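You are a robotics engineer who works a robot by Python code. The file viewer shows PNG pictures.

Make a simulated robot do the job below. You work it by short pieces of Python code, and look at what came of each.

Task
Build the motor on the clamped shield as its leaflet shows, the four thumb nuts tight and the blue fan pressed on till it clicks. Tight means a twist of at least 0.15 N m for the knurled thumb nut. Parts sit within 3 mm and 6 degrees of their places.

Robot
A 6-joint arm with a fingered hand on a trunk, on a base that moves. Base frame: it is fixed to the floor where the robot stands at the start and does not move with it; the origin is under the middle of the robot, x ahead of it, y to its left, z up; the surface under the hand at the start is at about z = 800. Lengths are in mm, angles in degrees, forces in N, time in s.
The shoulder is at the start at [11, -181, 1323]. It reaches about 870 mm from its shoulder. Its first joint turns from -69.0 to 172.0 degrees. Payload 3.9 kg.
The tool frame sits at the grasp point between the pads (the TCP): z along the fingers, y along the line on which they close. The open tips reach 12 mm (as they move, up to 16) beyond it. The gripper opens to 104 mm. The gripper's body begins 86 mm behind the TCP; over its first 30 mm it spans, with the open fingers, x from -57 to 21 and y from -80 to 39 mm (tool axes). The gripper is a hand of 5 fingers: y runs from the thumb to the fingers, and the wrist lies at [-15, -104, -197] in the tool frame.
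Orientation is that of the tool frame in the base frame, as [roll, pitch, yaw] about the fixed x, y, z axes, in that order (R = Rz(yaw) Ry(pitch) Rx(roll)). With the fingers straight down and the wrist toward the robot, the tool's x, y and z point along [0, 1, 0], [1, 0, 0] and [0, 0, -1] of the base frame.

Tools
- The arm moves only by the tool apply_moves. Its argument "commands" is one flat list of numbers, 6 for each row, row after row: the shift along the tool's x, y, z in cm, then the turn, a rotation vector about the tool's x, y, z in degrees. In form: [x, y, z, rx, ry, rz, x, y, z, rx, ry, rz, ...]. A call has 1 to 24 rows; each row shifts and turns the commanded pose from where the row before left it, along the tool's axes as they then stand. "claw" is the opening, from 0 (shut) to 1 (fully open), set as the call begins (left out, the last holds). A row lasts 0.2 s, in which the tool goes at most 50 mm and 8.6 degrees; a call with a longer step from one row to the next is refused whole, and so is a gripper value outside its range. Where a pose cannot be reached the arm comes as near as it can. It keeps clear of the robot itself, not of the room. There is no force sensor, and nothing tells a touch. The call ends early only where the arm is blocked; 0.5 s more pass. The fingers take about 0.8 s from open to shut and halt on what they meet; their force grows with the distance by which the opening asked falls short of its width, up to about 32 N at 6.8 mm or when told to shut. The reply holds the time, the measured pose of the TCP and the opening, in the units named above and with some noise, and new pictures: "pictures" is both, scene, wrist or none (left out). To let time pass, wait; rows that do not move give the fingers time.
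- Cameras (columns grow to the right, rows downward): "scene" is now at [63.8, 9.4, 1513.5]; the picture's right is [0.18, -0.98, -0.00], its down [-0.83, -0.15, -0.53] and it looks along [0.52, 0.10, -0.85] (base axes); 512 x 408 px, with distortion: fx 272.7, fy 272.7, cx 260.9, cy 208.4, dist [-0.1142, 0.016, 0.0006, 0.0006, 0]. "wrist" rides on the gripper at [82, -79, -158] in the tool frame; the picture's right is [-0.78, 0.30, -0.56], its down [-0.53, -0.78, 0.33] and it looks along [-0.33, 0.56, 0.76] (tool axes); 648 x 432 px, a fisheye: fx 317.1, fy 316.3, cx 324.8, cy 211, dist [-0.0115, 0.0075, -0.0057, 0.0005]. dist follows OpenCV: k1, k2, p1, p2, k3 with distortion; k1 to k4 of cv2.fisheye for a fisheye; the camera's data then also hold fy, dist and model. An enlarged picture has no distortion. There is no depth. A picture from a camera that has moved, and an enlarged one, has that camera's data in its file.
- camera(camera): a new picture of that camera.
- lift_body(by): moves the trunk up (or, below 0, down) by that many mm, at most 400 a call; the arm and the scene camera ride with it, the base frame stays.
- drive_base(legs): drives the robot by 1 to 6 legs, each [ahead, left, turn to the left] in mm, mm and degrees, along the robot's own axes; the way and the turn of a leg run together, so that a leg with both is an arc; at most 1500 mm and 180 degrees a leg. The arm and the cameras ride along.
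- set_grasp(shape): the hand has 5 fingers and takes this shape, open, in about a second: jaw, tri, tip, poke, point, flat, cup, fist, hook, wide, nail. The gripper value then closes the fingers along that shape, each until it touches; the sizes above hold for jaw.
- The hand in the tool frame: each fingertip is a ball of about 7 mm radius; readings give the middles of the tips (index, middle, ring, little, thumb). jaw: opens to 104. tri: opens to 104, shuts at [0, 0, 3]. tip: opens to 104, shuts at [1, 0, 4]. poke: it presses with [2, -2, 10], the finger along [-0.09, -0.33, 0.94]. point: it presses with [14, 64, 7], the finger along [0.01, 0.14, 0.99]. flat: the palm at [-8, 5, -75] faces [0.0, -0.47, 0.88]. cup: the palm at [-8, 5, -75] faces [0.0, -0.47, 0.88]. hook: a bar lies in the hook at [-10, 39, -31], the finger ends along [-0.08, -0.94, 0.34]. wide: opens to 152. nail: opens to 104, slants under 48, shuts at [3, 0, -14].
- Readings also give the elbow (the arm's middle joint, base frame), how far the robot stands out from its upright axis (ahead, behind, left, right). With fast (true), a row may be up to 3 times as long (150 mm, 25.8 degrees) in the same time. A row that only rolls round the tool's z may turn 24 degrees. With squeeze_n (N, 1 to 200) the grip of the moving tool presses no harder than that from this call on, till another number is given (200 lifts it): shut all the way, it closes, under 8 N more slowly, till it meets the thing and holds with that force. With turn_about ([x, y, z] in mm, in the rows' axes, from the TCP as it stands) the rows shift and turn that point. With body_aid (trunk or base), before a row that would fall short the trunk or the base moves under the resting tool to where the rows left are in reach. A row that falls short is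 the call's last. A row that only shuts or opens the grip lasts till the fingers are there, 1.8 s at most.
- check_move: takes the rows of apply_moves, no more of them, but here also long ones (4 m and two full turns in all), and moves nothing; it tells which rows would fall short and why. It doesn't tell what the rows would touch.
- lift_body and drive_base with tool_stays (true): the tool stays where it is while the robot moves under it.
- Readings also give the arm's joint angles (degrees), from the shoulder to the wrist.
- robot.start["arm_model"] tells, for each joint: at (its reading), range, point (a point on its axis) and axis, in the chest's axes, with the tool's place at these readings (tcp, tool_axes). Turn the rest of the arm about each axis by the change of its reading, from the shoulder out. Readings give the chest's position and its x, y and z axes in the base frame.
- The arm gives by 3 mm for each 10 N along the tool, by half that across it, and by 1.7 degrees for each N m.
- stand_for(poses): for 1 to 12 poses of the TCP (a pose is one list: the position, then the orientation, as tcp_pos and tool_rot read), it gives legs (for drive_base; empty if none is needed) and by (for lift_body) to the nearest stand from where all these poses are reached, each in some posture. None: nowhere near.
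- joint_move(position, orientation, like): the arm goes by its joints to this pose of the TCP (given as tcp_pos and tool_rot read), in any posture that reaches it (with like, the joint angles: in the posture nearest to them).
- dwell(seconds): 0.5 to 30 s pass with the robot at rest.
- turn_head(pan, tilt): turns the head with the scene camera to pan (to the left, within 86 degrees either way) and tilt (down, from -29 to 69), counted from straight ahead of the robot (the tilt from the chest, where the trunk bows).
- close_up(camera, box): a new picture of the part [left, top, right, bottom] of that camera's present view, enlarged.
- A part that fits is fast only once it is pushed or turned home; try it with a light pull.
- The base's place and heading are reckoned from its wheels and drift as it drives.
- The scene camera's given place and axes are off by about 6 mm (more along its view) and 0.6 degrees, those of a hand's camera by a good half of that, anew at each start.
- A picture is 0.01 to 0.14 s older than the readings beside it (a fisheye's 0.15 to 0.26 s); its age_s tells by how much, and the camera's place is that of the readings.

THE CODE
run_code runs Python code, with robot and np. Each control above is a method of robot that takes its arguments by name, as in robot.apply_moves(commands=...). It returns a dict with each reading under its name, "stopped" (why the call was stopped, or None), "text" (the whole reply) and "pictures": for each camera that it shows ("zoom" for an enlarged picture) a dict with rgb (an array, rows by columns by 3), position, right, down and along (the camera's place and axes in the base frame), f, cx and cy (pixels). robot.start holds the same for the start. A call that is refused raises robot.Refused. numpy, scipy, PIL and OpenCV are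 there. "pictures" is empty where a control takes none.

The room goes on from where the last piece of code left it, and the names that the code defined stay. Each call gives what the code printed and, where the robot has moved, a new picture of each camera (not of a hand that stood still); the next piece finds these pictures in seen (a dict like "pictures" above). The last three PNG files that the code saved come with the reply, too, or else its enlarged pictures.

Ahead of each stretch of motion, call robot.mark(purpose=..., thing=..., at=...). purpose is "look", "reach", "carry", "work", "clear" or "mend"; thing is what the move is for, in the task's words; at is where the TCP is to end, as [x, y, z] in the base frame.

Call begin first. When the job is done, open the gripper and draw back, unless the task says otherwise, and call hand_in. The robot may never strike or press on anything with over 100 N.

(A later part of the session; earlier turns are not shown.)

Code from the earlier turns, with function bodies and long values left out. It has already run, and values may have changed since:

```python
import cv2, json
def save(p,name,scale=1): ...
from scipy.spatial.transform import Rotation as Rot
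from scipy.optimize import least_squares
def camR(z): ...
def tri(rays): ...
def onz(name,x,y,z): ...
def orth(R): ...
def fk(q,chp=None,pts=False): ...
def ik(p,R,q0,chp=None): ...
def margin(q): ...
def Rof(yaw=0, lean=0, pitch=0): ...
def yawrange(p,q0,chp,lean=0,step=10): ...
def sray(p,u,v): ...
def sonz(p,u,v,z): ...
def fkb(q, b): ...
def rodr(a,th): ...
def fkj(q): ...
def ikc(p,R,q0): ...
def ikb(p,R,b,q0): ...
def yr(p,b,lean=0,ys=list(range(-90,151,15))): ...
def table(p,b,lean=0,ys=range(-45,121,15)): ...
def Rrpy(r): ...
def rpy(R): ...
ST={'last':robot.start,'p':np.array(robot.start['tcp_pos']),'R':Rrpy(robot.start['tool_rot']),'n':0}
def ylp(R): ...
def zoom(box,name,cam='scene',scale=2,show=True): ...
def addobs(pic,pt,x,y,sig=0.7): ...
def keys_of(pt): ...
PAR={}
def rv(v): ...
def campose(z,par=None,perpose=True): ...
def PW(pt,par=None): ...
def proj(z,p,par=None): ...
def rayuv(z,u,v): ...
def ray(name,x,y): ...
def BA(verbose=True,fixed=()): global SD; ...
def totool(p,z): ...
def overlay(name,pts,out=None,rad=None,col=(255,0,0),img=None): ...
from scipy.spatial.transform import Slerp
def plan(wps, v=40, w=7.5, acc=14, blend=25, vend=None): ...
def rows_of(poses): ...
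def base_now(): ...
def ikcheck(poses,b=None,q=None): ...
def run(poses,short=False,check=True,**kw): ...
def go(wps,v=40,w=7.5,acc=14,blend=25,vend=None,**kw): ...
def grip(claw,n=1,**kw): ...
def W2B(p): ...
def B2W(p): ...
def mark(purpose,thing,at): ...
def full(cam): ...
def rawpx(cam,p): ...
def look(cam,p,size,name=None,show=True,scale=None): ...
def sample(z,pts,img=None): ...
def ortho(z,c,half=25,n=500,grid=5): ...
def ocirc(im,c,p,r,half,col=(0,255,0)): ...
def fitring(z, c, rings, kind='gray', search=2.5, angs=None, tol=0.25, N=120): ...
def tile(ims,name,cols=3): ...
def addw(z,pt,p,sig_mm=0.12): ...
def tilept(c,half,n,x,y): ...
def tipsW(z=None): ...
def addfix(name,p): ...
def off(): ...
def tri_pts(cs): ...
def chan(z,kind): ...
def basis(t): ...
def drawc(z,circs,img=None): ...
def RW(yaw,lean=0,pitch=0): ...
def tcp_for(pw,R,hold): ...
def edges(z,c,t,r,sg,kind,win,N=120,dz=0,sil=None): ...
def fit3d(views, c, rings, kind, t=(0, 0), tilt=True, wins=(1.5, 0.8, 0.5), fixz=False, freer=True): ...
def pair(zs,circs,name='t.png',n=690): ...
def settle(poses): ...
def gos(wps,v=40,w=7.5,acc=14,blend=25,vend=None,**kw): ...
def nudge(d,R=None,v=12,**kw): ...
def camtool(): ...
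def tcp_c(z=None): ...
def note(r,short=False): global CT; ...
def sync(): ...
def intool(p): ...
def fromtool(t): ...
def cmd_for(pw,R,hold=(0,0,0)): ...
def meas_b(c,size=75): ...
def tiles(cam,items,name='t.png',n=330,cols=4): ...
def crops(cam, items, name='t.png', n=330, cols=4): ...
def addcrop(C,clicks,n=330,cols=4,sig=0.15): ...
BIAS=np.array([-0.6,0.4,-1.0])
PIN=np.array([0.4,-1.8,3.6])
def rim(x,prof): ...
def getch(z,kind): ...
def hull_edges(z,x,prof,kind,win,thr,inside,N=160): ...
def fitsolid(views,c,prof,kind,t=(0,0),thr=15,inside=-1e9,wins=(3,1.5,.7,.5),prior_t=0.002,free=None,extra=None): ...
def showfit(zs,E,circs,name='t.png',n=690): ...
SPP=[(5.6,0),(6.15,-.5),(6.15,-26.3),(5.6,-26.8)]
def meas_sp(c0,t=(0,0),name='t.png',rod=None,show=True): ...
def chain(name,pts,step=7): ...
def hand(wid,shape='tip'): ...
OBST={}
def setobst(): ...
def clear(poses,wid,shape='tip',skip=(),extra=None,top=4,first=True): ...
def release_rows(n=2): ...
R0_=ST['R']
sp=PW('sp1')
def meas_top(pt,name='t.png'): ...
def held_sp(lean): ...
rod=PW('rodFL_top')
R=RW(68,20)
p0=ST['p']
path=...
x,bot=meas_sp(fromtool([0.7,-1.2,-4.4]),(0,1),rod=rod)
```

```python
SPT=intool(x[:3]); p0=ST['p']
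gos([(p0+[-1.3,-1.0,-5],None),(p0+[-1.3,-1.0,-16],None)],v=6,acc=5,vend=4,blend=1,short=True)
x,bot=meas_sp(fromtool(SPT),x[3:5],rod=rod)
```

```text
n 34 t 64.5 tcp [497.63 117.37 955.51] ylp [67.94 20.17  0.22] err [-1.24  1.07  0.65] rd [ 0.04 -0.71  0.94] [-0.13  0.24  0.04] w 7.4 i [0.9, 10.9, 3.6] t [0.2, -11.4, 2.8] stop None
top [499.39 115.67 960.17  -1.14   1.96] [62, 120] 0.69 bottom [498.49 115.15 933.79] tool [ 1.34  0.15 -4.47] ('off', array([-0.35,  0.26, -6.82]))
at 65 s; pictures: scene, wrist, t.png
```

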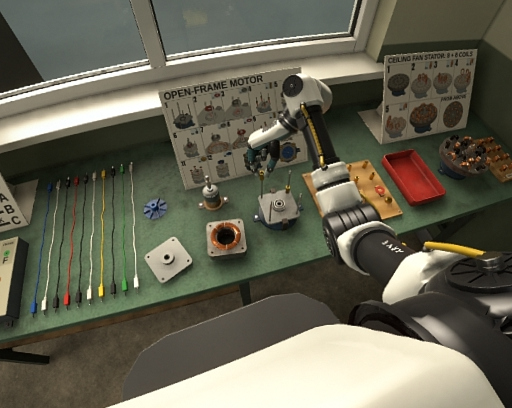

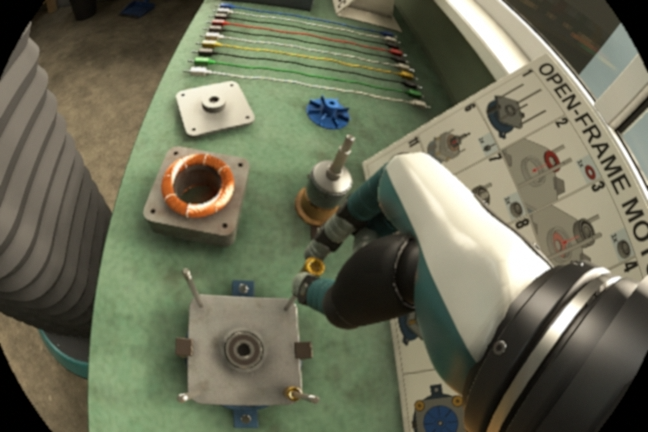

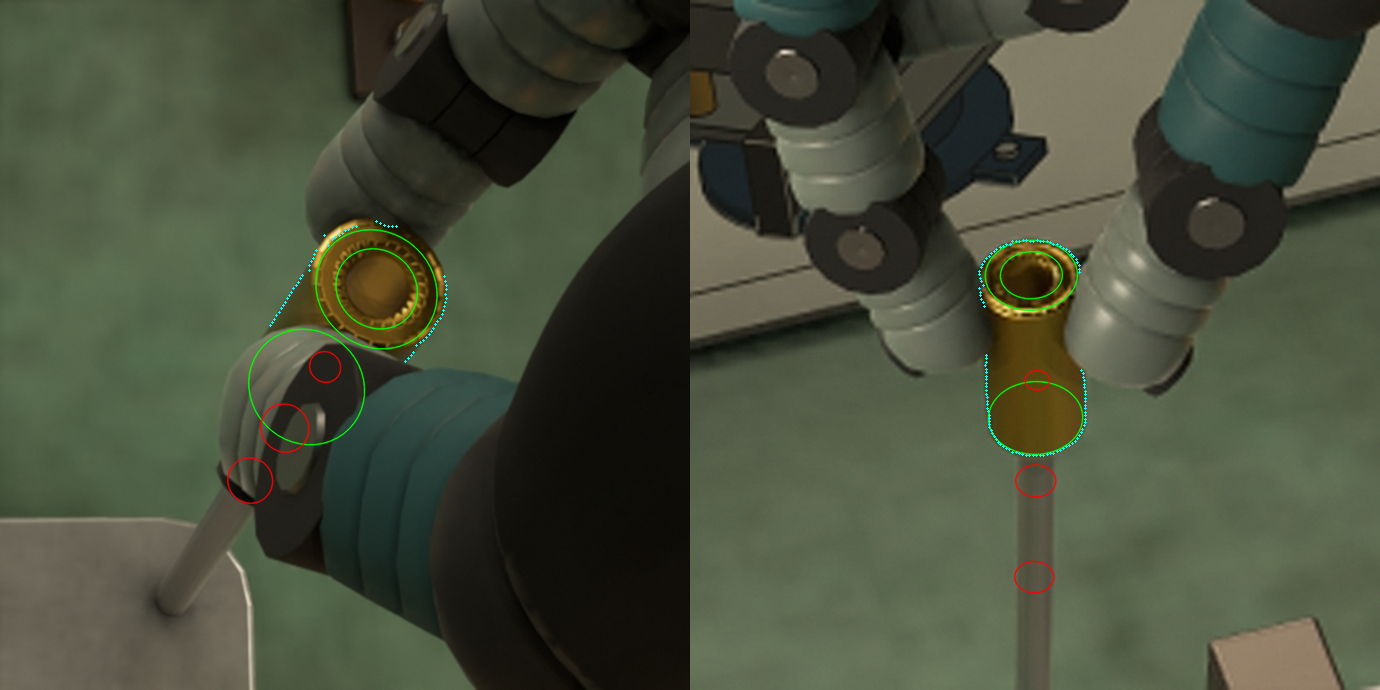

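```python
p0=ST['p']; R=ST['R']
go([(p0+[-0.4,-0.4,-16],R),(p0+[-0.4,-0.4,-90],R)],v=20,acc=7,vend=5,blend=4,short=True)
p0=ST['p'];R0_=ST['R']; sp=PW('sp6'); R=RW(22,20)
OBST['spFL']=(*PW('rodFL_top')[:2],6,868.2)
path=plan([(p0+[34,-12,14],R0_),(cmd_for(np.array([540,10,895]),R,PIN),RW(62,20)),(cmd_for(np.array([512,-95,885]),R,PIN),RW(30,20)),(cmd_for(sp+[0,0,36],R,PIN),R),(cmd_for(sp+[0,0,-7],R,PIN),R)],v=36,acc=9,blend=[14,30,25,14,0],vend=5)
ok=clear(path,26,top=6)>3; print(ikcheck(path))
mark('clear','spacer',p0+[34,-12,14])
run([(p0+[0,0,-.3],R0_)],claw=0.26,short=True)
if ok:
    mark('reach','spacer',cmd_for(sp-[0,0,7],R,PIN))
    run(path,short=True)
    spm=meas_top('sp6')
look('scene',np.r_[458,75,870],160,'s_chk',scale=1.5)
```

```text
n 35 t 66.4 tcp [498.89 116.77 864.33] ylp [67.87 20.1   0.08] err [ 0.43  0.87 -0.53] rd [-0.06  0.99 -0.16] [-0.03  0.13 -0.08] w 7.4 i [1.2, 9.9, 3.6] t [0.5, -12.2, 2.7] stop None
clear [('brg2', (4.9, 'thumb', 0.98)), ('sp6', (5.2, 'thumb', 0.96)), ('clampF', (7.9, 'thumb', 0.02)), ('sp2', (8.0, 'index', 0.98)), ('spFL', (8.1, 'thumb', 0.0)), ('rodFL', (11.6, 'thumb', 0.0))]
{'margin': np.float64(16.6), 'sing': 40, 'err': np.float64(0.0), 'dq': np.float64(6.3), 'q': array([ 21.,  41.,   0.,  57.,  77., -69., -40.])}
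n 36 t 67.9 tcp [499.19 116.94 864.26] ylp [67.87 20.07  0.08] err [ 0.72  1.03 -0.3 ] rd [ 0.24  1.09 -0.06] [-0.05  0.09 -0.08] w 26.6 i [0.0, 20.7, 4.1] t [0.6, -22.8, 2.8] stop None
n 37 t 71.6 tcp [ 494.14 -138.97  834.35] ylp [22.21 20.25 -0.17] err [-0.5   0.29 -1.11] rd [ 1.06 -0.14 -0.06] [ 0.29 -0.05  0.17] w 26.5 i [0.0, 20.7, 4.1] t [0.6, -22.8, 2.8] stop None
(array([ 493.83, -140.22,  838.22]), array([-0.,  0.]), array([5.94, 3.71]), 0.78) [ 0.53 -0.42  0.  ] pinch off [ 0.44 -0.32  7.11]
at 72 s; pictures: scene, wrist, t.png, s_chk.png
```

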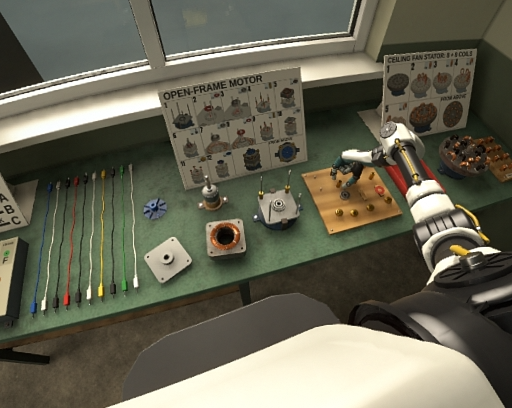

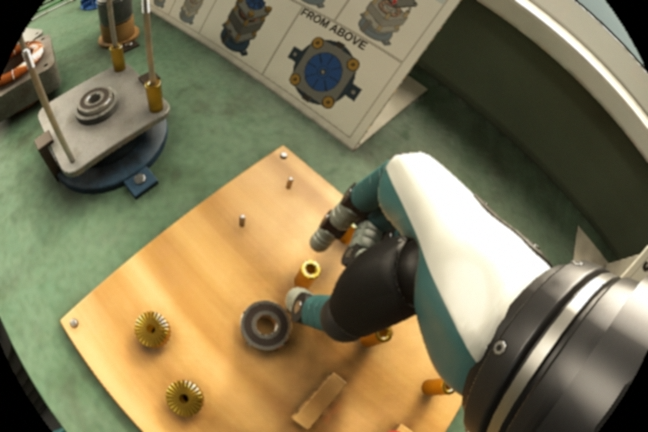

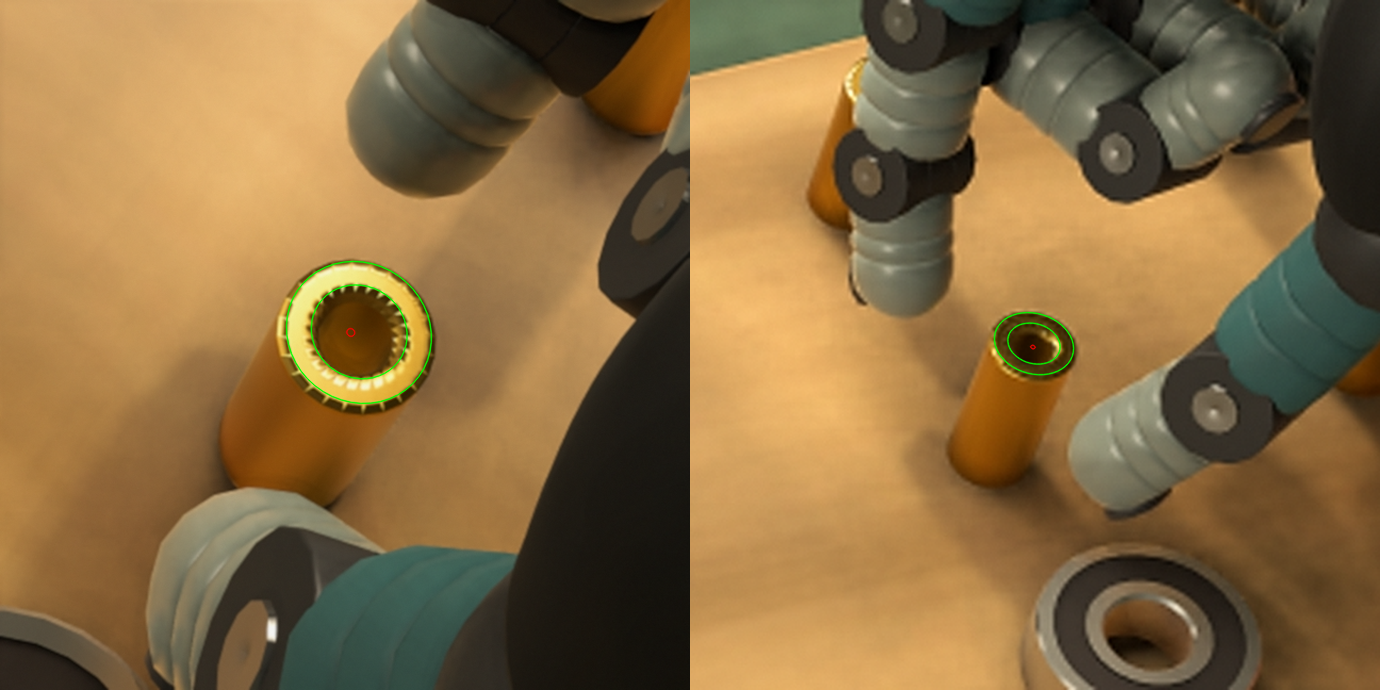

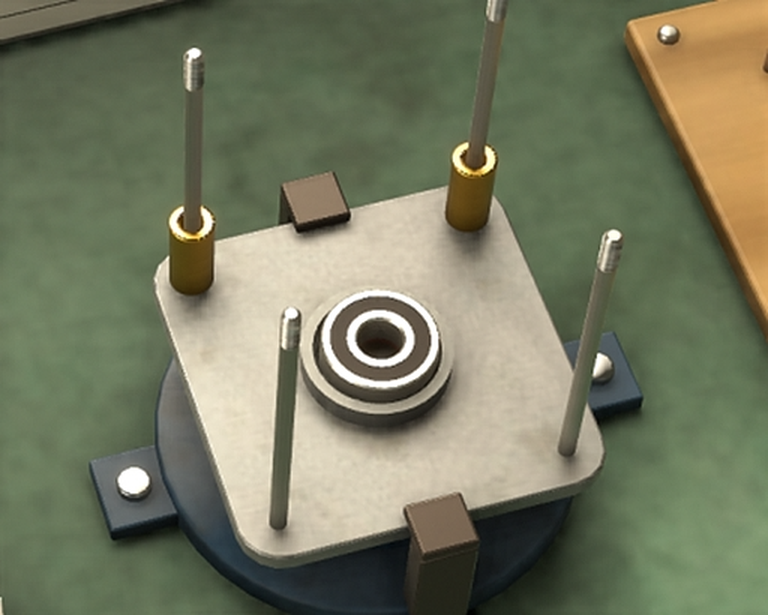

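```python
for k in('NL','NR'):
    rod=PW('rod%s_top'%k)
    for yaw in (40,48,55):
        R=RW(yaw,20); print(k,yaw,end=' '); clear([(cmd_for(rod+[0,0,h],R,PIN),R) for h in(20,-78)],26,skip=['rod'+k],first=False,top=3)
grip(0,squeeze_n=6,short=True)
del OBST['sp6']
rod=PW('rodNL_top'); R=RW(48,20); p0=ST['p']
mark('carry','spacer',cmd_for(np.r_[rod[:2],862],R,PIN))
path=plan([(p0+[0,0,50],ST['R']),(cmd_for(np.array([465,-30,988]),R,PIN),RW(36,20)),(cmd_for(rod+[0,0,44],R,PIN),R),(cmd_for(rod+[0,0,26],R,PIN),R)],v=38,acc=8,blend=[22,35,9,0],vend=7)
print(ikcheck(path))
if clear(path,10,extra=held_sp(20),skip=['board'])>3: run(settle(path),short=True)
x,bot=meas_sp(fromtool([1.2,-0.8,-4.8]),(0,1),rod=rod)
```

```text
NL 40 clear [('rodNR', (8.9, 'palm', 0.95)), ('clampN', (11.0, 'thumb', 0.95)), ('plate', (14.5, 'index', 0.95))]
NL 48 clear [('clampN', (9.6, 'thumb', 0.95)), ('rodFL', (11.3, 'ring', 0.89)), ('plate', (14.0, 'thumb', 0.95))]
NL 55 clear [('rodFL', (5.0, 'palm', 0.89)), ('clampN', (8.7, 'thumb', 0.95)), ('plate', (13.3, 'thumb', 0.95))]
NR 40 clear [('seat', (9.5, 'index', 0.95)), ('plate', (12.6, 'index', 0.95)), ('rodFR', (18.9, 'middle', 0.95))]
NR 48 clear [('seat', (9.5, 'index', 0.95)), ('rodFR', (11.2, 'ring', 0.84)), ('plate', (12.6, 'index', 0.95))]
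NR 55 clear [('rodFR', (4.9, 'palm', 0.89)), ('seat', (9.9, 'index', 0.95)), ('plate', (12.6, 'index', 0.95))]
n 38 t 73.1 tcp [ 494.01 -139.16  834.54] ylp [22.2  20.21 -0.12] err [-0.63  0.1  -0.93] rd [ 0.76 -0.24  0.04] [ 0.23 -0.03  0.17] w 6.6 i [1.4, 10.4, 3.5] t [0.0, -11.7, 3.4] stop None
{'margin': np.float64(19.4), 'sing': 50, 'err': np.float64(0.0), 'dq': np.float64(8.0), 'q': array([ 11.,  26.,   0., 116.,  63., -95., -12.])}
clear [('rodNL', (7.0, 'held', 0.98)), ('brg2', (15.0, 'thumb', 0.0)), ('sp2', (16.0, 'index', 0.0)), ('sp3', (25.6, 'little', 0.0))]
n 39 t 77.4 tcp [420.9  116.72 969.54] ylp [48.1  20.   -0.14] err [ 0.44  0.1  -1.32] rd [-0.67 -0.92 -1.16] [ 0.1  -0.08  0.07] w 5.5 i [0.8, 10.1, 3.5] t [1.3, -11.6, 3.5] stop None
top [421.7  114.22 973.56   0.1    2.42] [69, 117] 0.72 bottom [420.59 114.27 947.19] tool [ 1.38 -0.96 -3.78] ('off', array([ 1.68, -0.71,  6.57]))
at 77 s; pictures: scene, wrist, t.png
```

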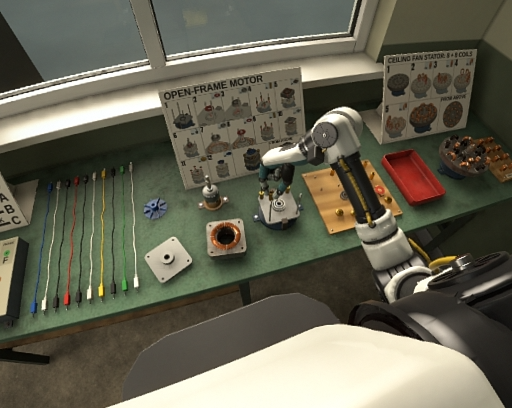

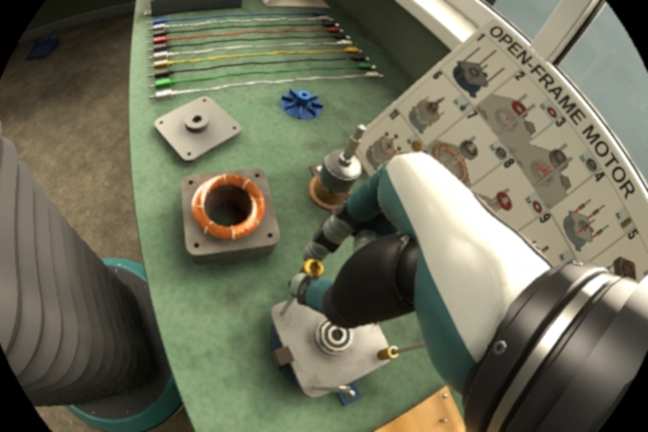

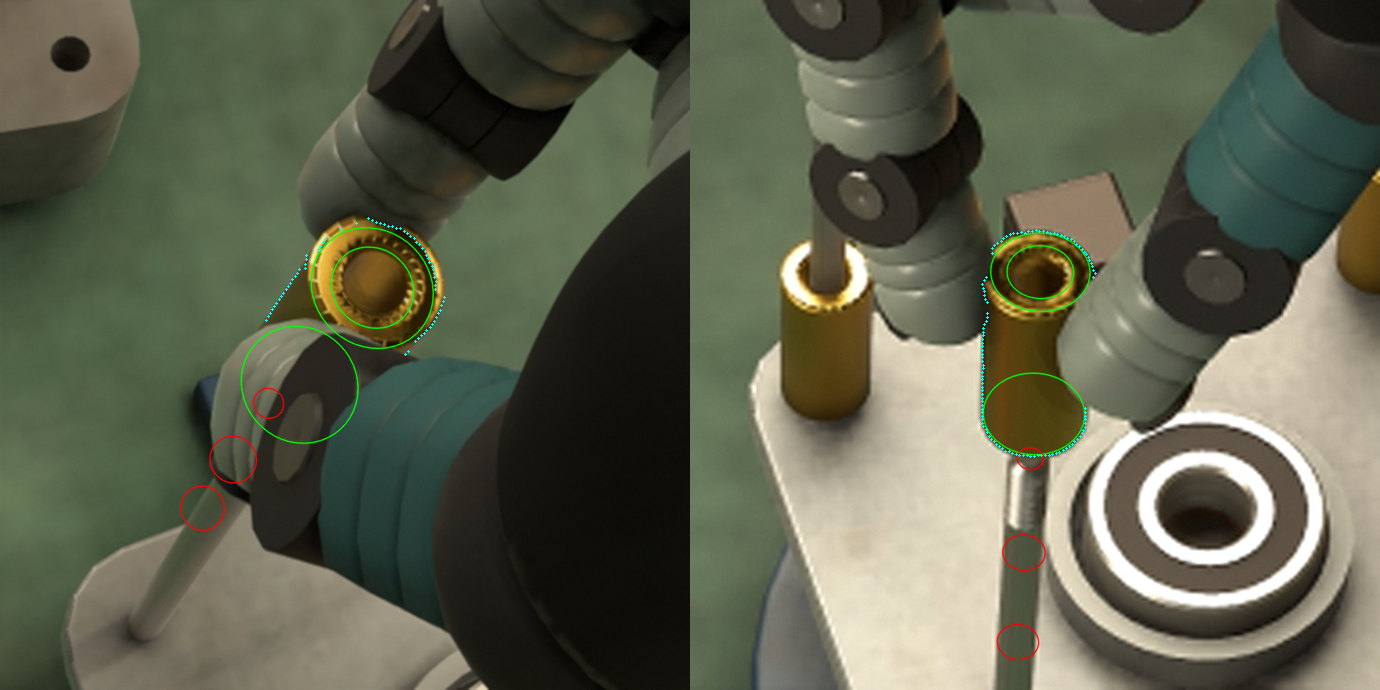

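```python
def rodshift(z,xy,z0,z1,r=2.5,win=2.0):
    o=campose(z)[0]; d=np.r_[xy,0]-np.r_[o[:2],0]; d/=np.linalg.norm(d); lat=np.array([d[1],-d[0],0])
    s=np.arange(-r-win-.3,r+win+.31,0.05); h=np.arange(z0,z1,0.5)
    G=np.r_[xy,0]+s[None,:,None]*lat+h[:,None,None]*np.array([0,0,1.])
    u=proj(z,G); H,W=z['rgb'].shape[:2]; ok=((u[...,0]>2)&(u[...,0]<W-3)&(u[...,1]>2)&(u[...,1]<H-3)).all(1)
    if ok.sum()<10: return None
    I=np.log(sample(z,G[ok])+8); I=cv2.GaussianBlur(I,(0,0),sigmaX=2,sigmaY=2)
    g=np.gradient(I,axis=1); m=np.linalg.norm(g,axis=-1)+2*np.abs(g[...,0]-g[...,1]); m=np.minimum(m,np.percentile(m,97)).mean(0)
    cand=np.arange(-win,win+.01,0.05); sc=np.array([np.interp(c-r,s,m)*np.interp(c+r,s,m) for c in cand]); i=sc.argmax()
    return cand[i],lat,sc[i]/np.median(sc)
def regview(z,xy,z0,z1):
    key='p:%s:%d'%(z['cam'],z['pose']); PAR.setdefault(key,np.zeros(6))
    r=rodshift(z,xy,z0,z1)
    if r is None or r[2]<2.5: print('  no rod in',z['cam'],r); return
    PAR[key]=PAR[key]-np.r_[r[0]*r[1],0,0,0]; print('  rod shift',z['cam'],round(r[0],2),round(r[2],1))
def fit_sp(zw,zs,c0,t,prof=None,kind='brass',**kw):
    prof=SPP if prof is None else prof; key='p:wrist:%d'%zw['pose']; PAR.setdefault(key,np.zeros(6))
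    x=np.r_[c0,t]
    for it in range(3):
        x,nn,q,E=fitsolid([zw,zs],x[:3],prof,kind,t=x[3:5],wins=(2.5,1.5,1,.6) if it==0 else (1,.6,.5),**kw)
        if it<2:  # let the wrist view slide in its own vertical direction
            a=fitsolid([zw],x[:3],prof,kind,t=x[3:5],free=[2],wins=(2.5,1.5),**kw)[0]; b=fitsolid([zs],x[:3],prof,kind,t=x[3:5],free=[2],wins=(1.5,.8),**kw)[0]
            PAR[key]=PAR[key]-np.r_[0,0,np.clip(0.9*(a[2]-b[2]),-2,2),0,0,0]
    return x,nn,q,E
def meas_sp(c0,t=(0,0),name='t.png',rod=None,show=True,zlow=845):
    zw=look('wrist',c0-[0,0,25],75,show=False);zs=look('scene',c0-[0,0,22],78,show=False)
    regview(zw,rod[:2],zlow,min(rod[2]-30,c0[2]-60)); regview(zs,rod[:2],max(zlow,c0[2]-80),min(rod[2]-2,c0[2]-36))
    x,nn,q,E=fit_sp(zw,zs,c0,t,inside=50,thr=10); bot=x[:3]-26.4*basis(x[3:5])[:,2]
    print('top',x,nn,q,'bottom',bot,'tool',intool(x[:3]),'off',bot-rod,'wrist corr',PAR['p:wrist:%d'%zw['pose']][:3])
    cs=[(x[:3],5.5,x[3:5]),(x[:3],3.7,x[3:5]),(bot,5.8,x[3:5])]+[(rod-[0,0,h],r,(0,0),(255,0,0)) for h,r in((0,1.5),(20,2.5),(40,2.5),(60,2.5))]
    if show: showfit([zw,zs],E,cs,name)
    return x,bot
x,bot=meas_sp(x[:3],x[3:5],rod=rod)
```

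```text
rod shift wrist 1.45 4.1
  rod shift scene -0.15 24.7
top [419.88 114.72 976.35   0.05   2.3 ] [76, 117] 0.65 bottom [418.82 114.74 949.97] tool [ 3.92 -1.8  -5.83] off [-0.09 -0.24  9.36] wrist corr [-0.86  1.17 -1.36]
at 77 s; pictures: t.png
```

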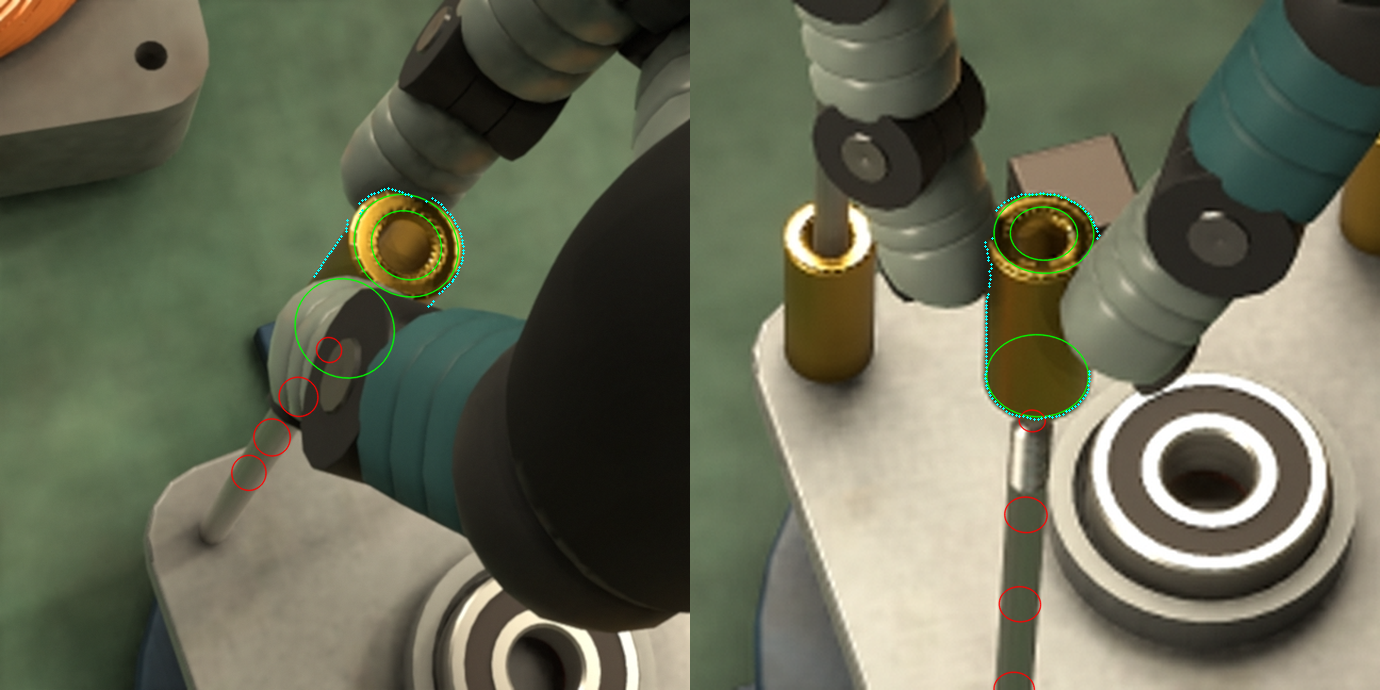

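```python
BRG1=np.array([459.0,75.0,853.5])
def register(cam='wrist',holes=('sthFL','sthFR','sthNL','sthNR','shhFL','shhFR','shhNL','shhNR'),rods=(('FL',875,925),('FR',875,925),('NL',848,885),('NL',885,925),('NR',848,885),('NR',885,925)),verbose=True,sig=None):
    key='p:%s:%d'%(cam,ST['n']); PAR[key]=np.zeros(6); M=[]
    for h in holes:
        p=PW(h); z=look(cam,p,40 if cam=='wrist' else 80,show=False)
        if z is None: continue
        try:
            c,rs,q=fitring(z,p,[(3.0,1)],'log',search=3)
        except Exception: continue
        if verbose: print(h,c-p,rs,round(q,2))
        if q>0.6 and 2.5<rs[0]<3.6: M.append(('pt',z,p,proj(z,c),0.3))
    for k,z0,z1 in rods:
        xy=PW('rod%s_top'%k)[:2]; p=np.r_[xy,(z0+z1)/2]; z=look(cam,p,60 if cam=='wrist' else 85,show=False)
        if z is None: continue
        r=rodshift(z,xy,z0,z1,win=2.5)
        if r is None: continue
        if verbose: print(k,z0,round(r[0],2),round(r[2],1))
        if r[2]>3: M.append(('line',z,p,proj(z,p+r[0]*r[1]),0.2))
    sg=np.array(sig or ([.8,.8,.8,.25,.25,.25] if cam=='wrist' else [.3,.3,.3,.05,.05,.05]))
    def f(d):
        PAR[key]=d; out=[]
        for kind,z,p,u,s in M:
            o,R=campose(z); k=z['f']/((p-o)@R[:,2]); e=(proj(z,p)-u)/k/s
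            if kind=='line': a=proj(z,p+[0,0,1])-proj(z,p); a/=np.linalg.norm(a); out.append(e[0]*a[1]-e[1]*a[0])
            else: out+=list(e)
        return np.r_[out,d/sg]
    s=least_squares(f,np.zeros(6),loss='soft_l1',x_scale=sg,diff_step=None); PAR[key]=s.x; print('reg',cam,s.x,'res',s.fun[:-6]); return s.x
register()
```

```text
sthFL [ 1.3  -2.16  0.  ] [2.84] 1.0
sthFR [ 1.33 -1.71  0.  ] [2.9] 1.0
sthNL [ 1.59 -2.25  0.  ] [2.88] 1.0
sthNR [ 1.54 -1.61  0.  ] [2.93] 1.0
shhFL [ 1.74 -3.66  0.  ] [2.76] 1.0
shhFR [ 1.37 -3.01  0.  ] [2.78] 1.0
shhNL [ 2.09 -2.85  0.  ] [2.8] 1.0
shhNR [ 1.81 -2.5   0.  ] [2.81] 1.0
FL 875 -2.2 1.4
FR 875 0.9 14.1
NL 848 -2.5 2.4
NL 885 1.55 2.9
NR 848 0.55 9.7
NR 885 0.5 26.9
reg wrist [-1.17  0.84  0.47  0.22  0.05  0.12] res [-0.03 -0.17 -0.23 -0.04 -0.08 -0.53 -0.2   0.01 -0.14 -0.26  0.32 -0.26  0.04  0.74 -0.18  0.24 -0.47  0.01  0.38]
at 77 s; pictures: 272_zoom.png, 273_zoom.png, 274_zoom.png
```

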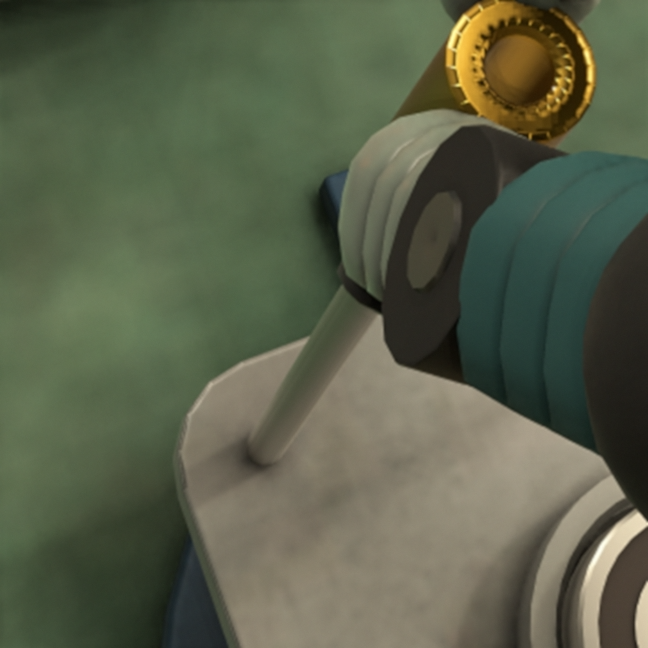

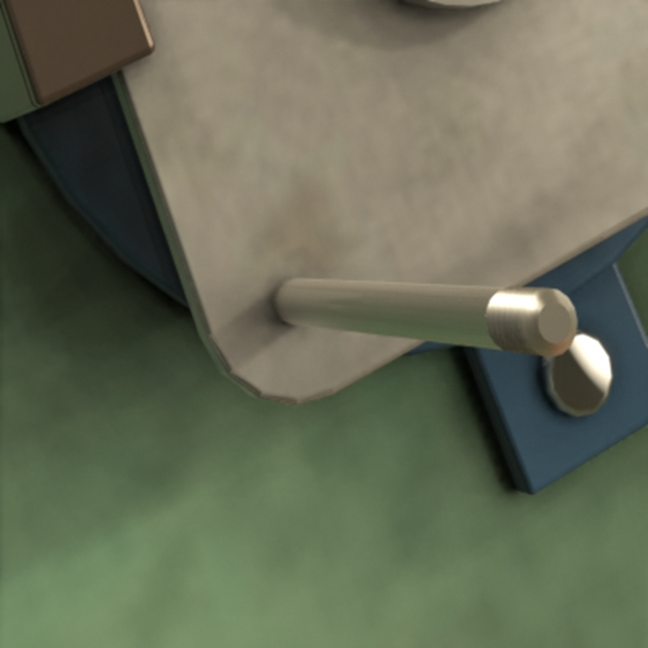

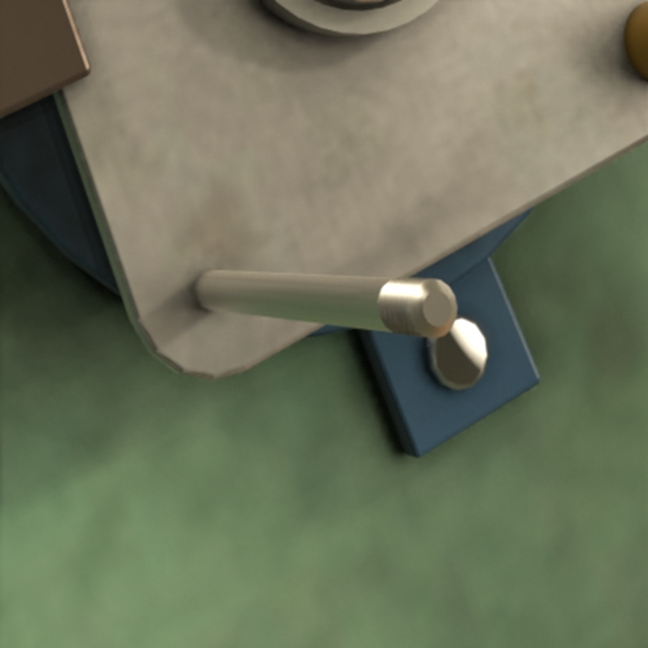

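```python
p0=ST['p']
gos([(p0+[-0.2,0.2,-15.5],None)],v=6,acc=5,vend=4,short=True)
x,bot=meas_sp(x[:3]+[0,0,-15.5],x[3:5],rod=rod)
```

```text
n 40 t 78.7 tcp [420.1  116.21 956.3 ] ylp [48.1  20.04 -0.21] err [-0.17 -0.61  0.94] rd [-0.17 -0.62  0.04] [ 0.18 -0.1   0.04] w 5.5 i [0.8, 10.1, 3.5] t [1.3, -11.6, 3.5] stop None
  rod shift wrist 0.95 4.1
  rod shift scene -0.15 44.9
top [421.   115.02 959.8    0.55   3.64] [73, 117] 0.82 bottom [419.32 115.28 933.45] tool [ 1.96  0.08 -3.01] off [ 0.4   0.3  -7.16] wrist corr [-0.57  0.76 -0.83]
at 79 s; pictures: scene, wrist, t.png
```

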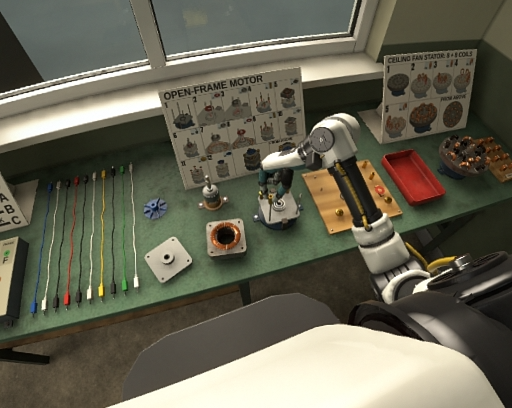

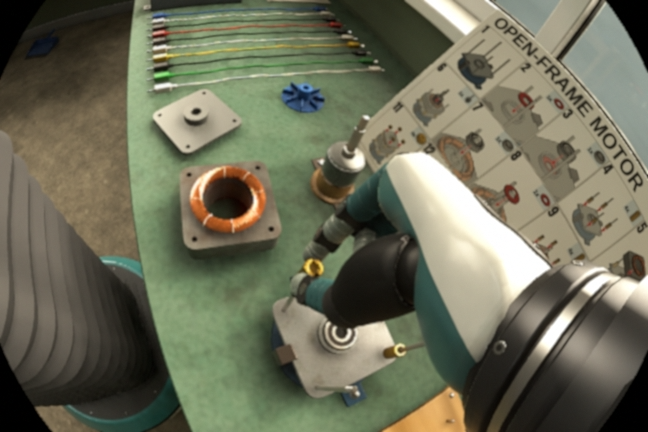

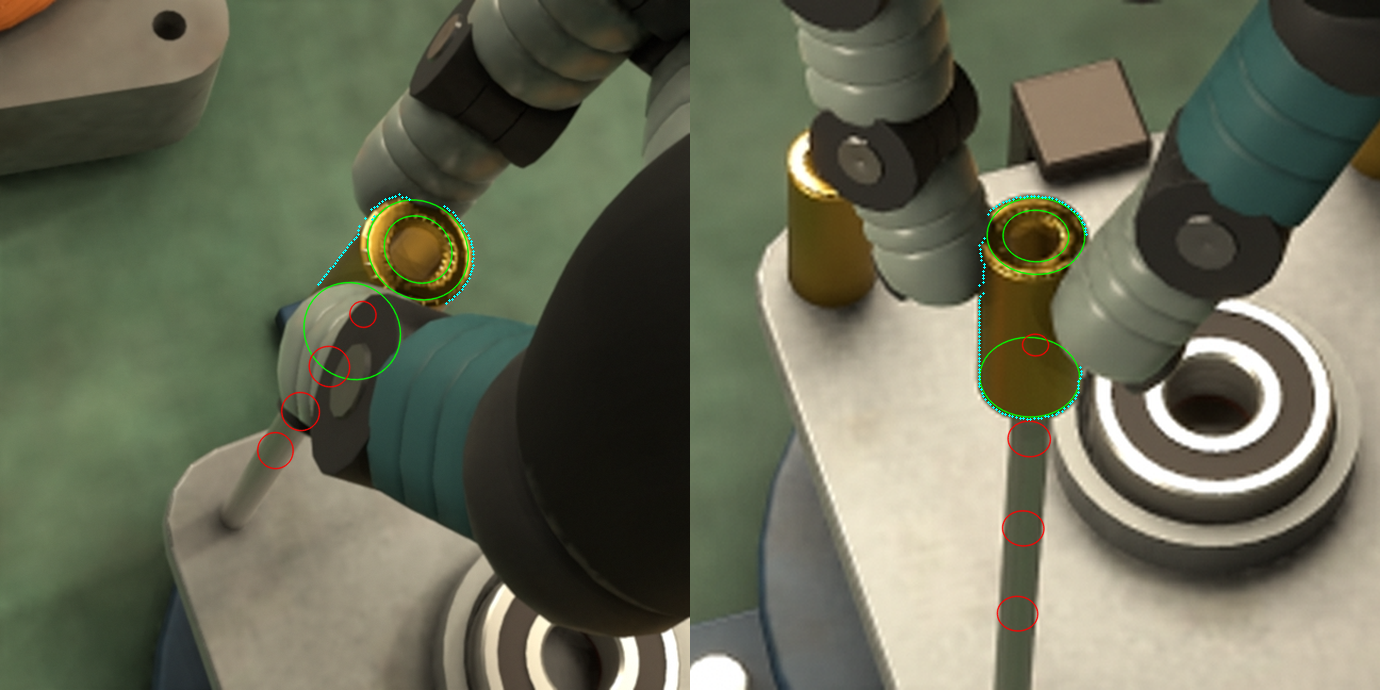

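```python
p0=ST['p']; R=ST['R']
go([(p0+[-1.3,0,-16],R),(p0+[-1.3,0,-89.5],R)],v=20,acc=7,vend=5,blend=4,short=True)
p0=ST['p'];R0_=ST['R']; sp=PW('sp2'); R=RW(10,20)
OBST['spNL']=(*PW('rodNL_top')[:2],6,868.2)
path=plan([(p0+[2,-2,100],R0_),(cmd_for(np.array([480,-10,975]),R,PIN),RW(32,20)),(cmd_for(sp+[0,0,50],R,PIN),R),(cmd_for(sp+[0,0,-7],R,PIN),R)],v=38,acc=10,blend=[14,35,20,0],vend=5)
ok=clear(path,26,top=6)>3; print(ikcheck(path))
mark('clear','spacer',p0+[2,-2,100])
run([(p0+[0,0,-.3],R0_)],claw=0.26,short=True)
if ok:
    mark('reach','spacer',cmd_for(sp-[0,0,7],R,PIN))
    run(path,short=True)
    spm=meas_top('sp2')
look('scene',np.r_[458,75,870],160,'s_chk',scale=1.5)
```

```text
n 41 t 80.5 tcp [419.01 117.51 864.59] ylp [48.18 20.07 -0.19] err [ 0.04  0.69 -1.27] rd [-0.47  0.08 -0.26] [ 0.18 -0.06  0.13] w 5.2 i [0.8, 10.1, 3.5] t [1.3, -11.6, 3.5] stop None
clear [('sp2', (5.2, 'thumb', 0.97)), ('spNL', (6.7, 'thumb', 0.0)), ('rodNL', (8.2, 'middle', 0.0)), ('board', (12.1, 'thumb', 0.99)), ('rodFL', (12.3, 'ring', 0.0)), ('clampN', (16.4, 'thumb', 0.0))]
{'margin': np.float64(21.1), 'sing': 41, 'err': np.float64(0.0), 'dq': np.float64(7.7), 'q': array([ 29.,  36.,   0.,  50.,  68., -62., -32.])}
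n 42 t 81.9 tcp [420.07 116.5  865.15] ylp [48.14 19.98 -0.2 ] err [ 1.1  -0.32 -0.41] rd [ 0.13  0.18 -0.16] [ 0.12 -0.14  0.09] w 28.6 i [0.4, 20.9, 3.9] t [0.5, -20.6, 2.6] stop None
n 43 t 86.4 tcp [ 544.45 -140.31  834.64] ylp [ 9.95 19.92 -0.17] err [ 0.04 -0.58 -0.82] rd [ 0.49 -0.38 -1.06] [-0.05 -0.17 -0.09] w 28.8 i [0.4, 20.9, 3.9] t [0.5, -20.6, 2.6] stop None
(array([ 543.5 , -140.18,  838.22]), array([ 0., -0.]), array([5.21, 4.3 ]), 0.36) [ 0.21 -0.38  0.  ] pinch off [-0.44  0.6   6.83]
at 86 s; pictures: scene, wrist, t.png, s_chk.png
```

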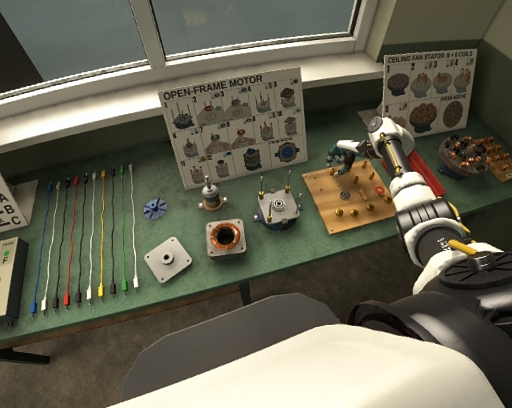

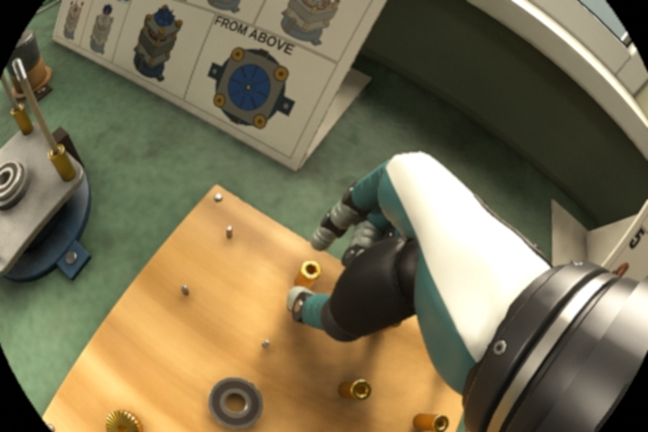

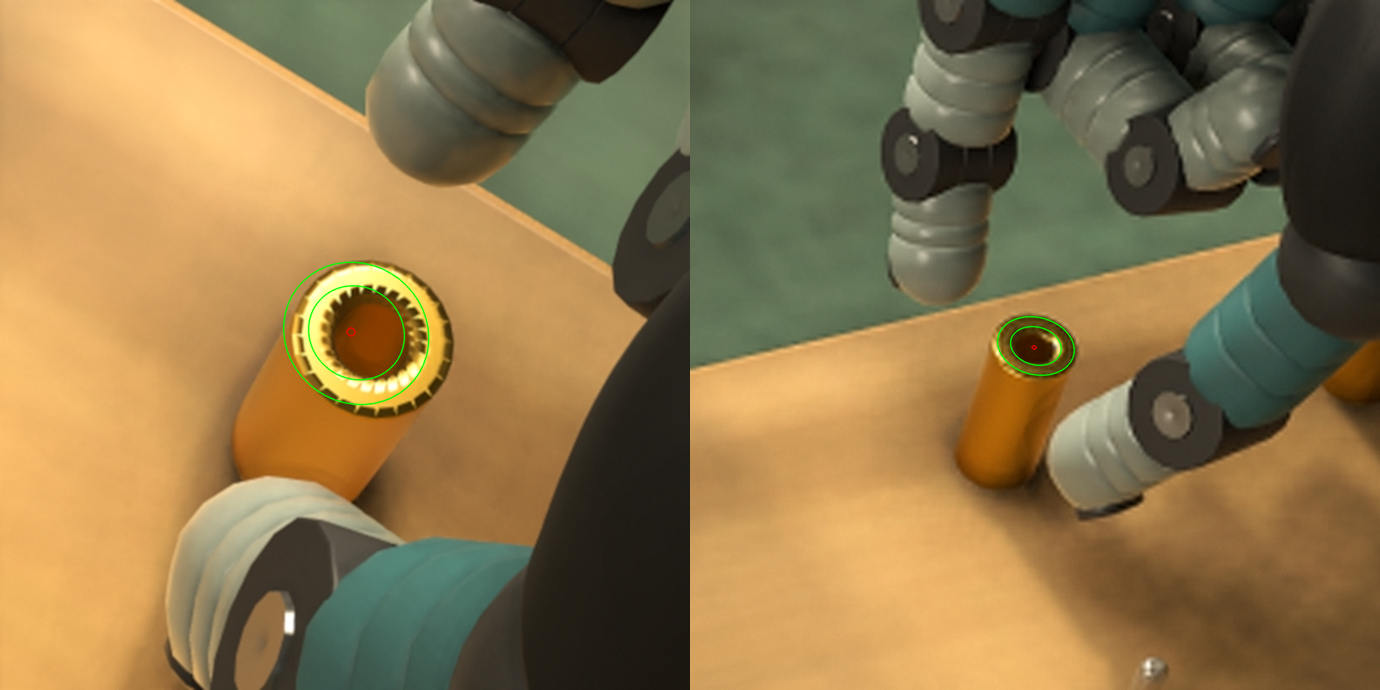

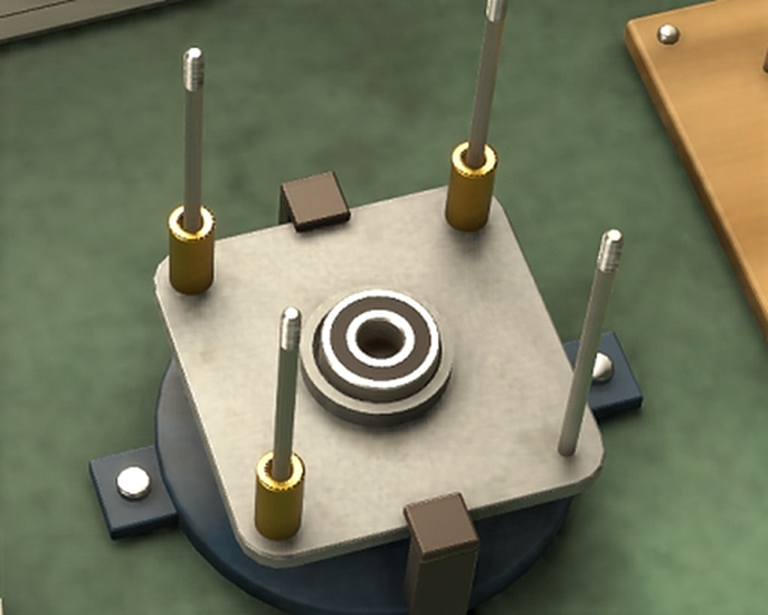

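```python
grip(0,squeeze_n=6,short=True)
del OBST['sp2']
rod=PW('rodNR_top'); R=RW(46,20); p0=ST['p']
mark('carry','spacer',cmd_for(np.r_[rod[:2],862],R,PIN))
path=plan([(p0+[0,0,50],ST['R']),(cmd_for(np.array([465,-45,980]),R,PIN),RW(32,20)),(cmd_for(rod+[0,0,44],R,PIN),R),(cmd_for(rod+[0,0,26],R,PIN),R)],v=38,acc=8,blend=[22,35,9,0],vend=7)
print(ikcheck(path))
if clear(path,10,extra=held_sp(20),skip=['board'])>3: run(settle(path),short=True)
x,bot=meas_sp(fromtool([1.6,-0.6,-4.4]),(0,2),rod=rod)
```

```text
n 44 t 88.1 tcp [ 543.83 -140.54  834.68] ylp [ 9.93 19.92 -0.12] err [-0.58 -0.82 -0.78] rd [ 0.29 -1.18 -0.56] [-0.06 -0.13 -0.09] w 7.6 i [0.4, 10.6, 3.6] t [-0.5, -11.7, 3.2] stop None
{'margin': np.float64(31.9), 'sing': 45, 'err': np.float64(0.0), 'dq': np.float64(9.3), 'q': array([  6.,  45.,   0., 111.,  79., -82., -15.])}
clear [('rodNR', (7.0, 'held', 0.98)), ('sp3', (27.0, 'little', 0.0)), ('sp7', (41.8, 'thumb', 0.0)), ('rodFR', (50.9, 'ring', 0.98))]
n 45 t 92.1 tcp [420.2   38.51 969.94] ylp [45.9  19.81  0.04] err [-0.04  1.8  -0.92] rd [-0.64  2.09 -0.56] [-0.16 -0.12 -0.07] w 8.0 i [0.4, 10.6, 3.6] t [-0.7, -11.3, 2.3] stop None
  rod shift wrist 0.3 3.2
  rod shift scene -0.15 37.6
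top [420.02  38.19 976.14  -1.97   2.85] [68, 103] 0.74 bottom [418.7   37.28 949.79] tool [ 4.17 -0.11 -5.09] off [-0.    2.12  9.17] wrist corr [-0.16  0.25 -0.93]
at 92 s; pictures: scene, wrist, t.png
```

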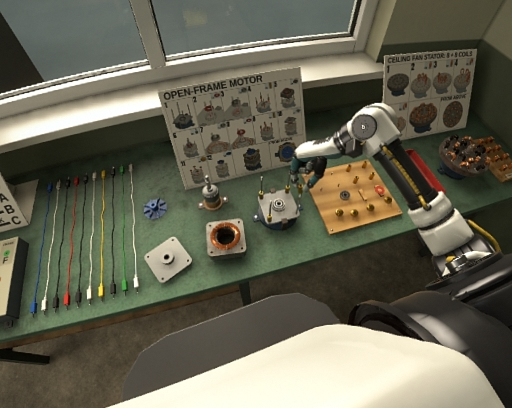

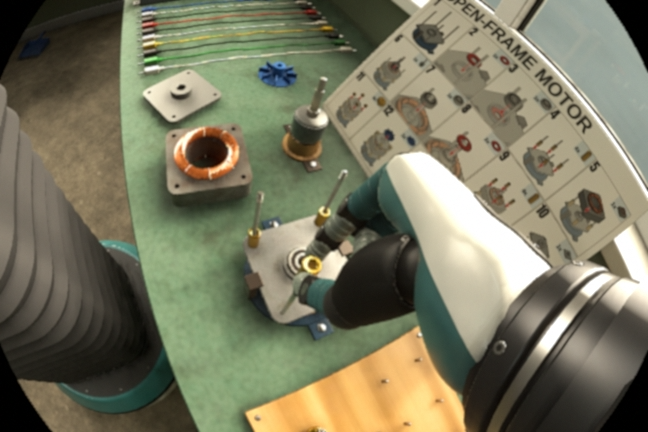

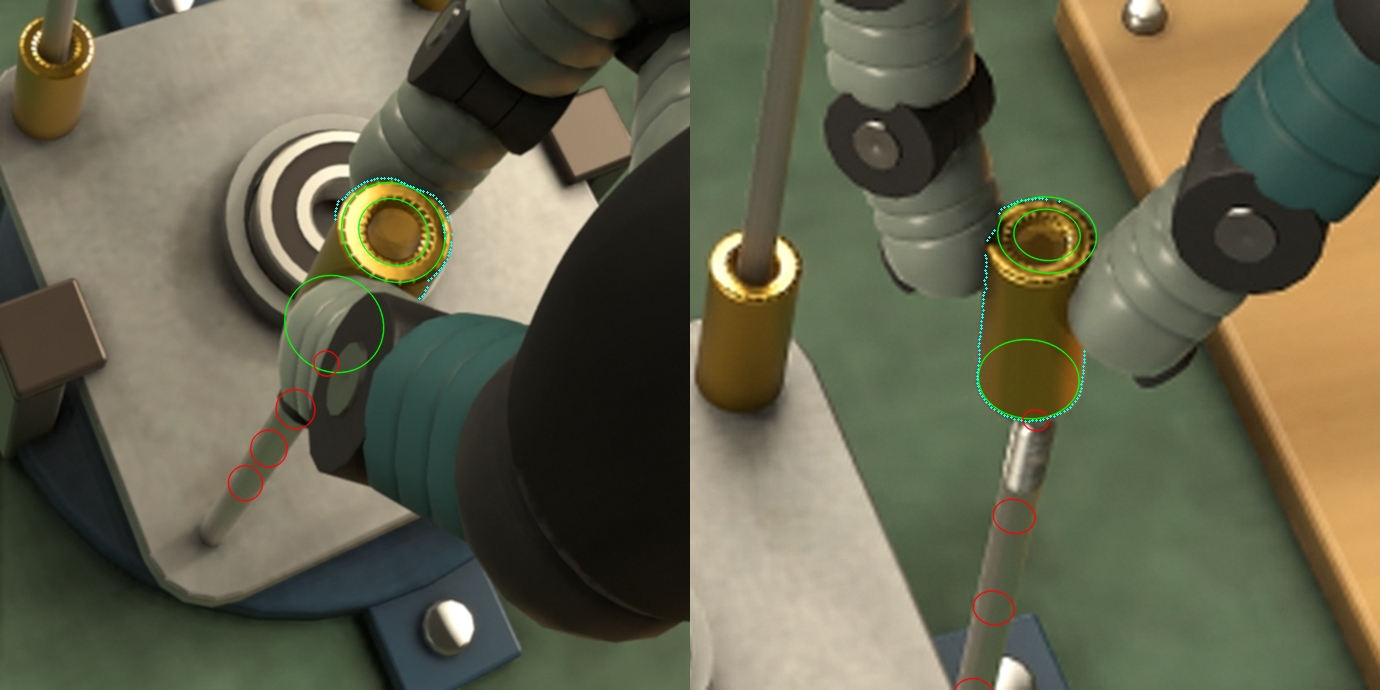

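```python
p0=ST['p']
gos([(p0+[-0.1,-1.7,-5],None),(p0+[-0.1,-1.7,-15.5],None)],v=6,acc=5,vend=4,blend=1,short=True)
x,bot=meas_sp(x[:3]+[0,-2,-15.5],x[3:5],rod=rod)
```

```text
n 46 t 93.4 tcp [420.74  35.09 955.3 ] ylp [45.83 19.95  0.07] err [ 0.59  0.08 -0.06] rd [-0.64  1.39 -1.46] [-0.08  0.01 -0.13] w 8.0 i [0.4, 10.6, 3.6] t [-0.7, -11.3, 2.3] stop None
  rod shift wrist 2.0 6.7
  rod shift scene -0.1 20.3
top [420.54  36.28 959.81  -2.54   3.48] [90, 127] 0.69 bottom [418.94  35.11 933.49] tool [ 4.6   0.96 -3.13] off [ 0.23 -0.04 -7.13] wrist corr [-1.15  1.63 -1.02]
at 93 s; pictures: scene, wrist, t.png
```

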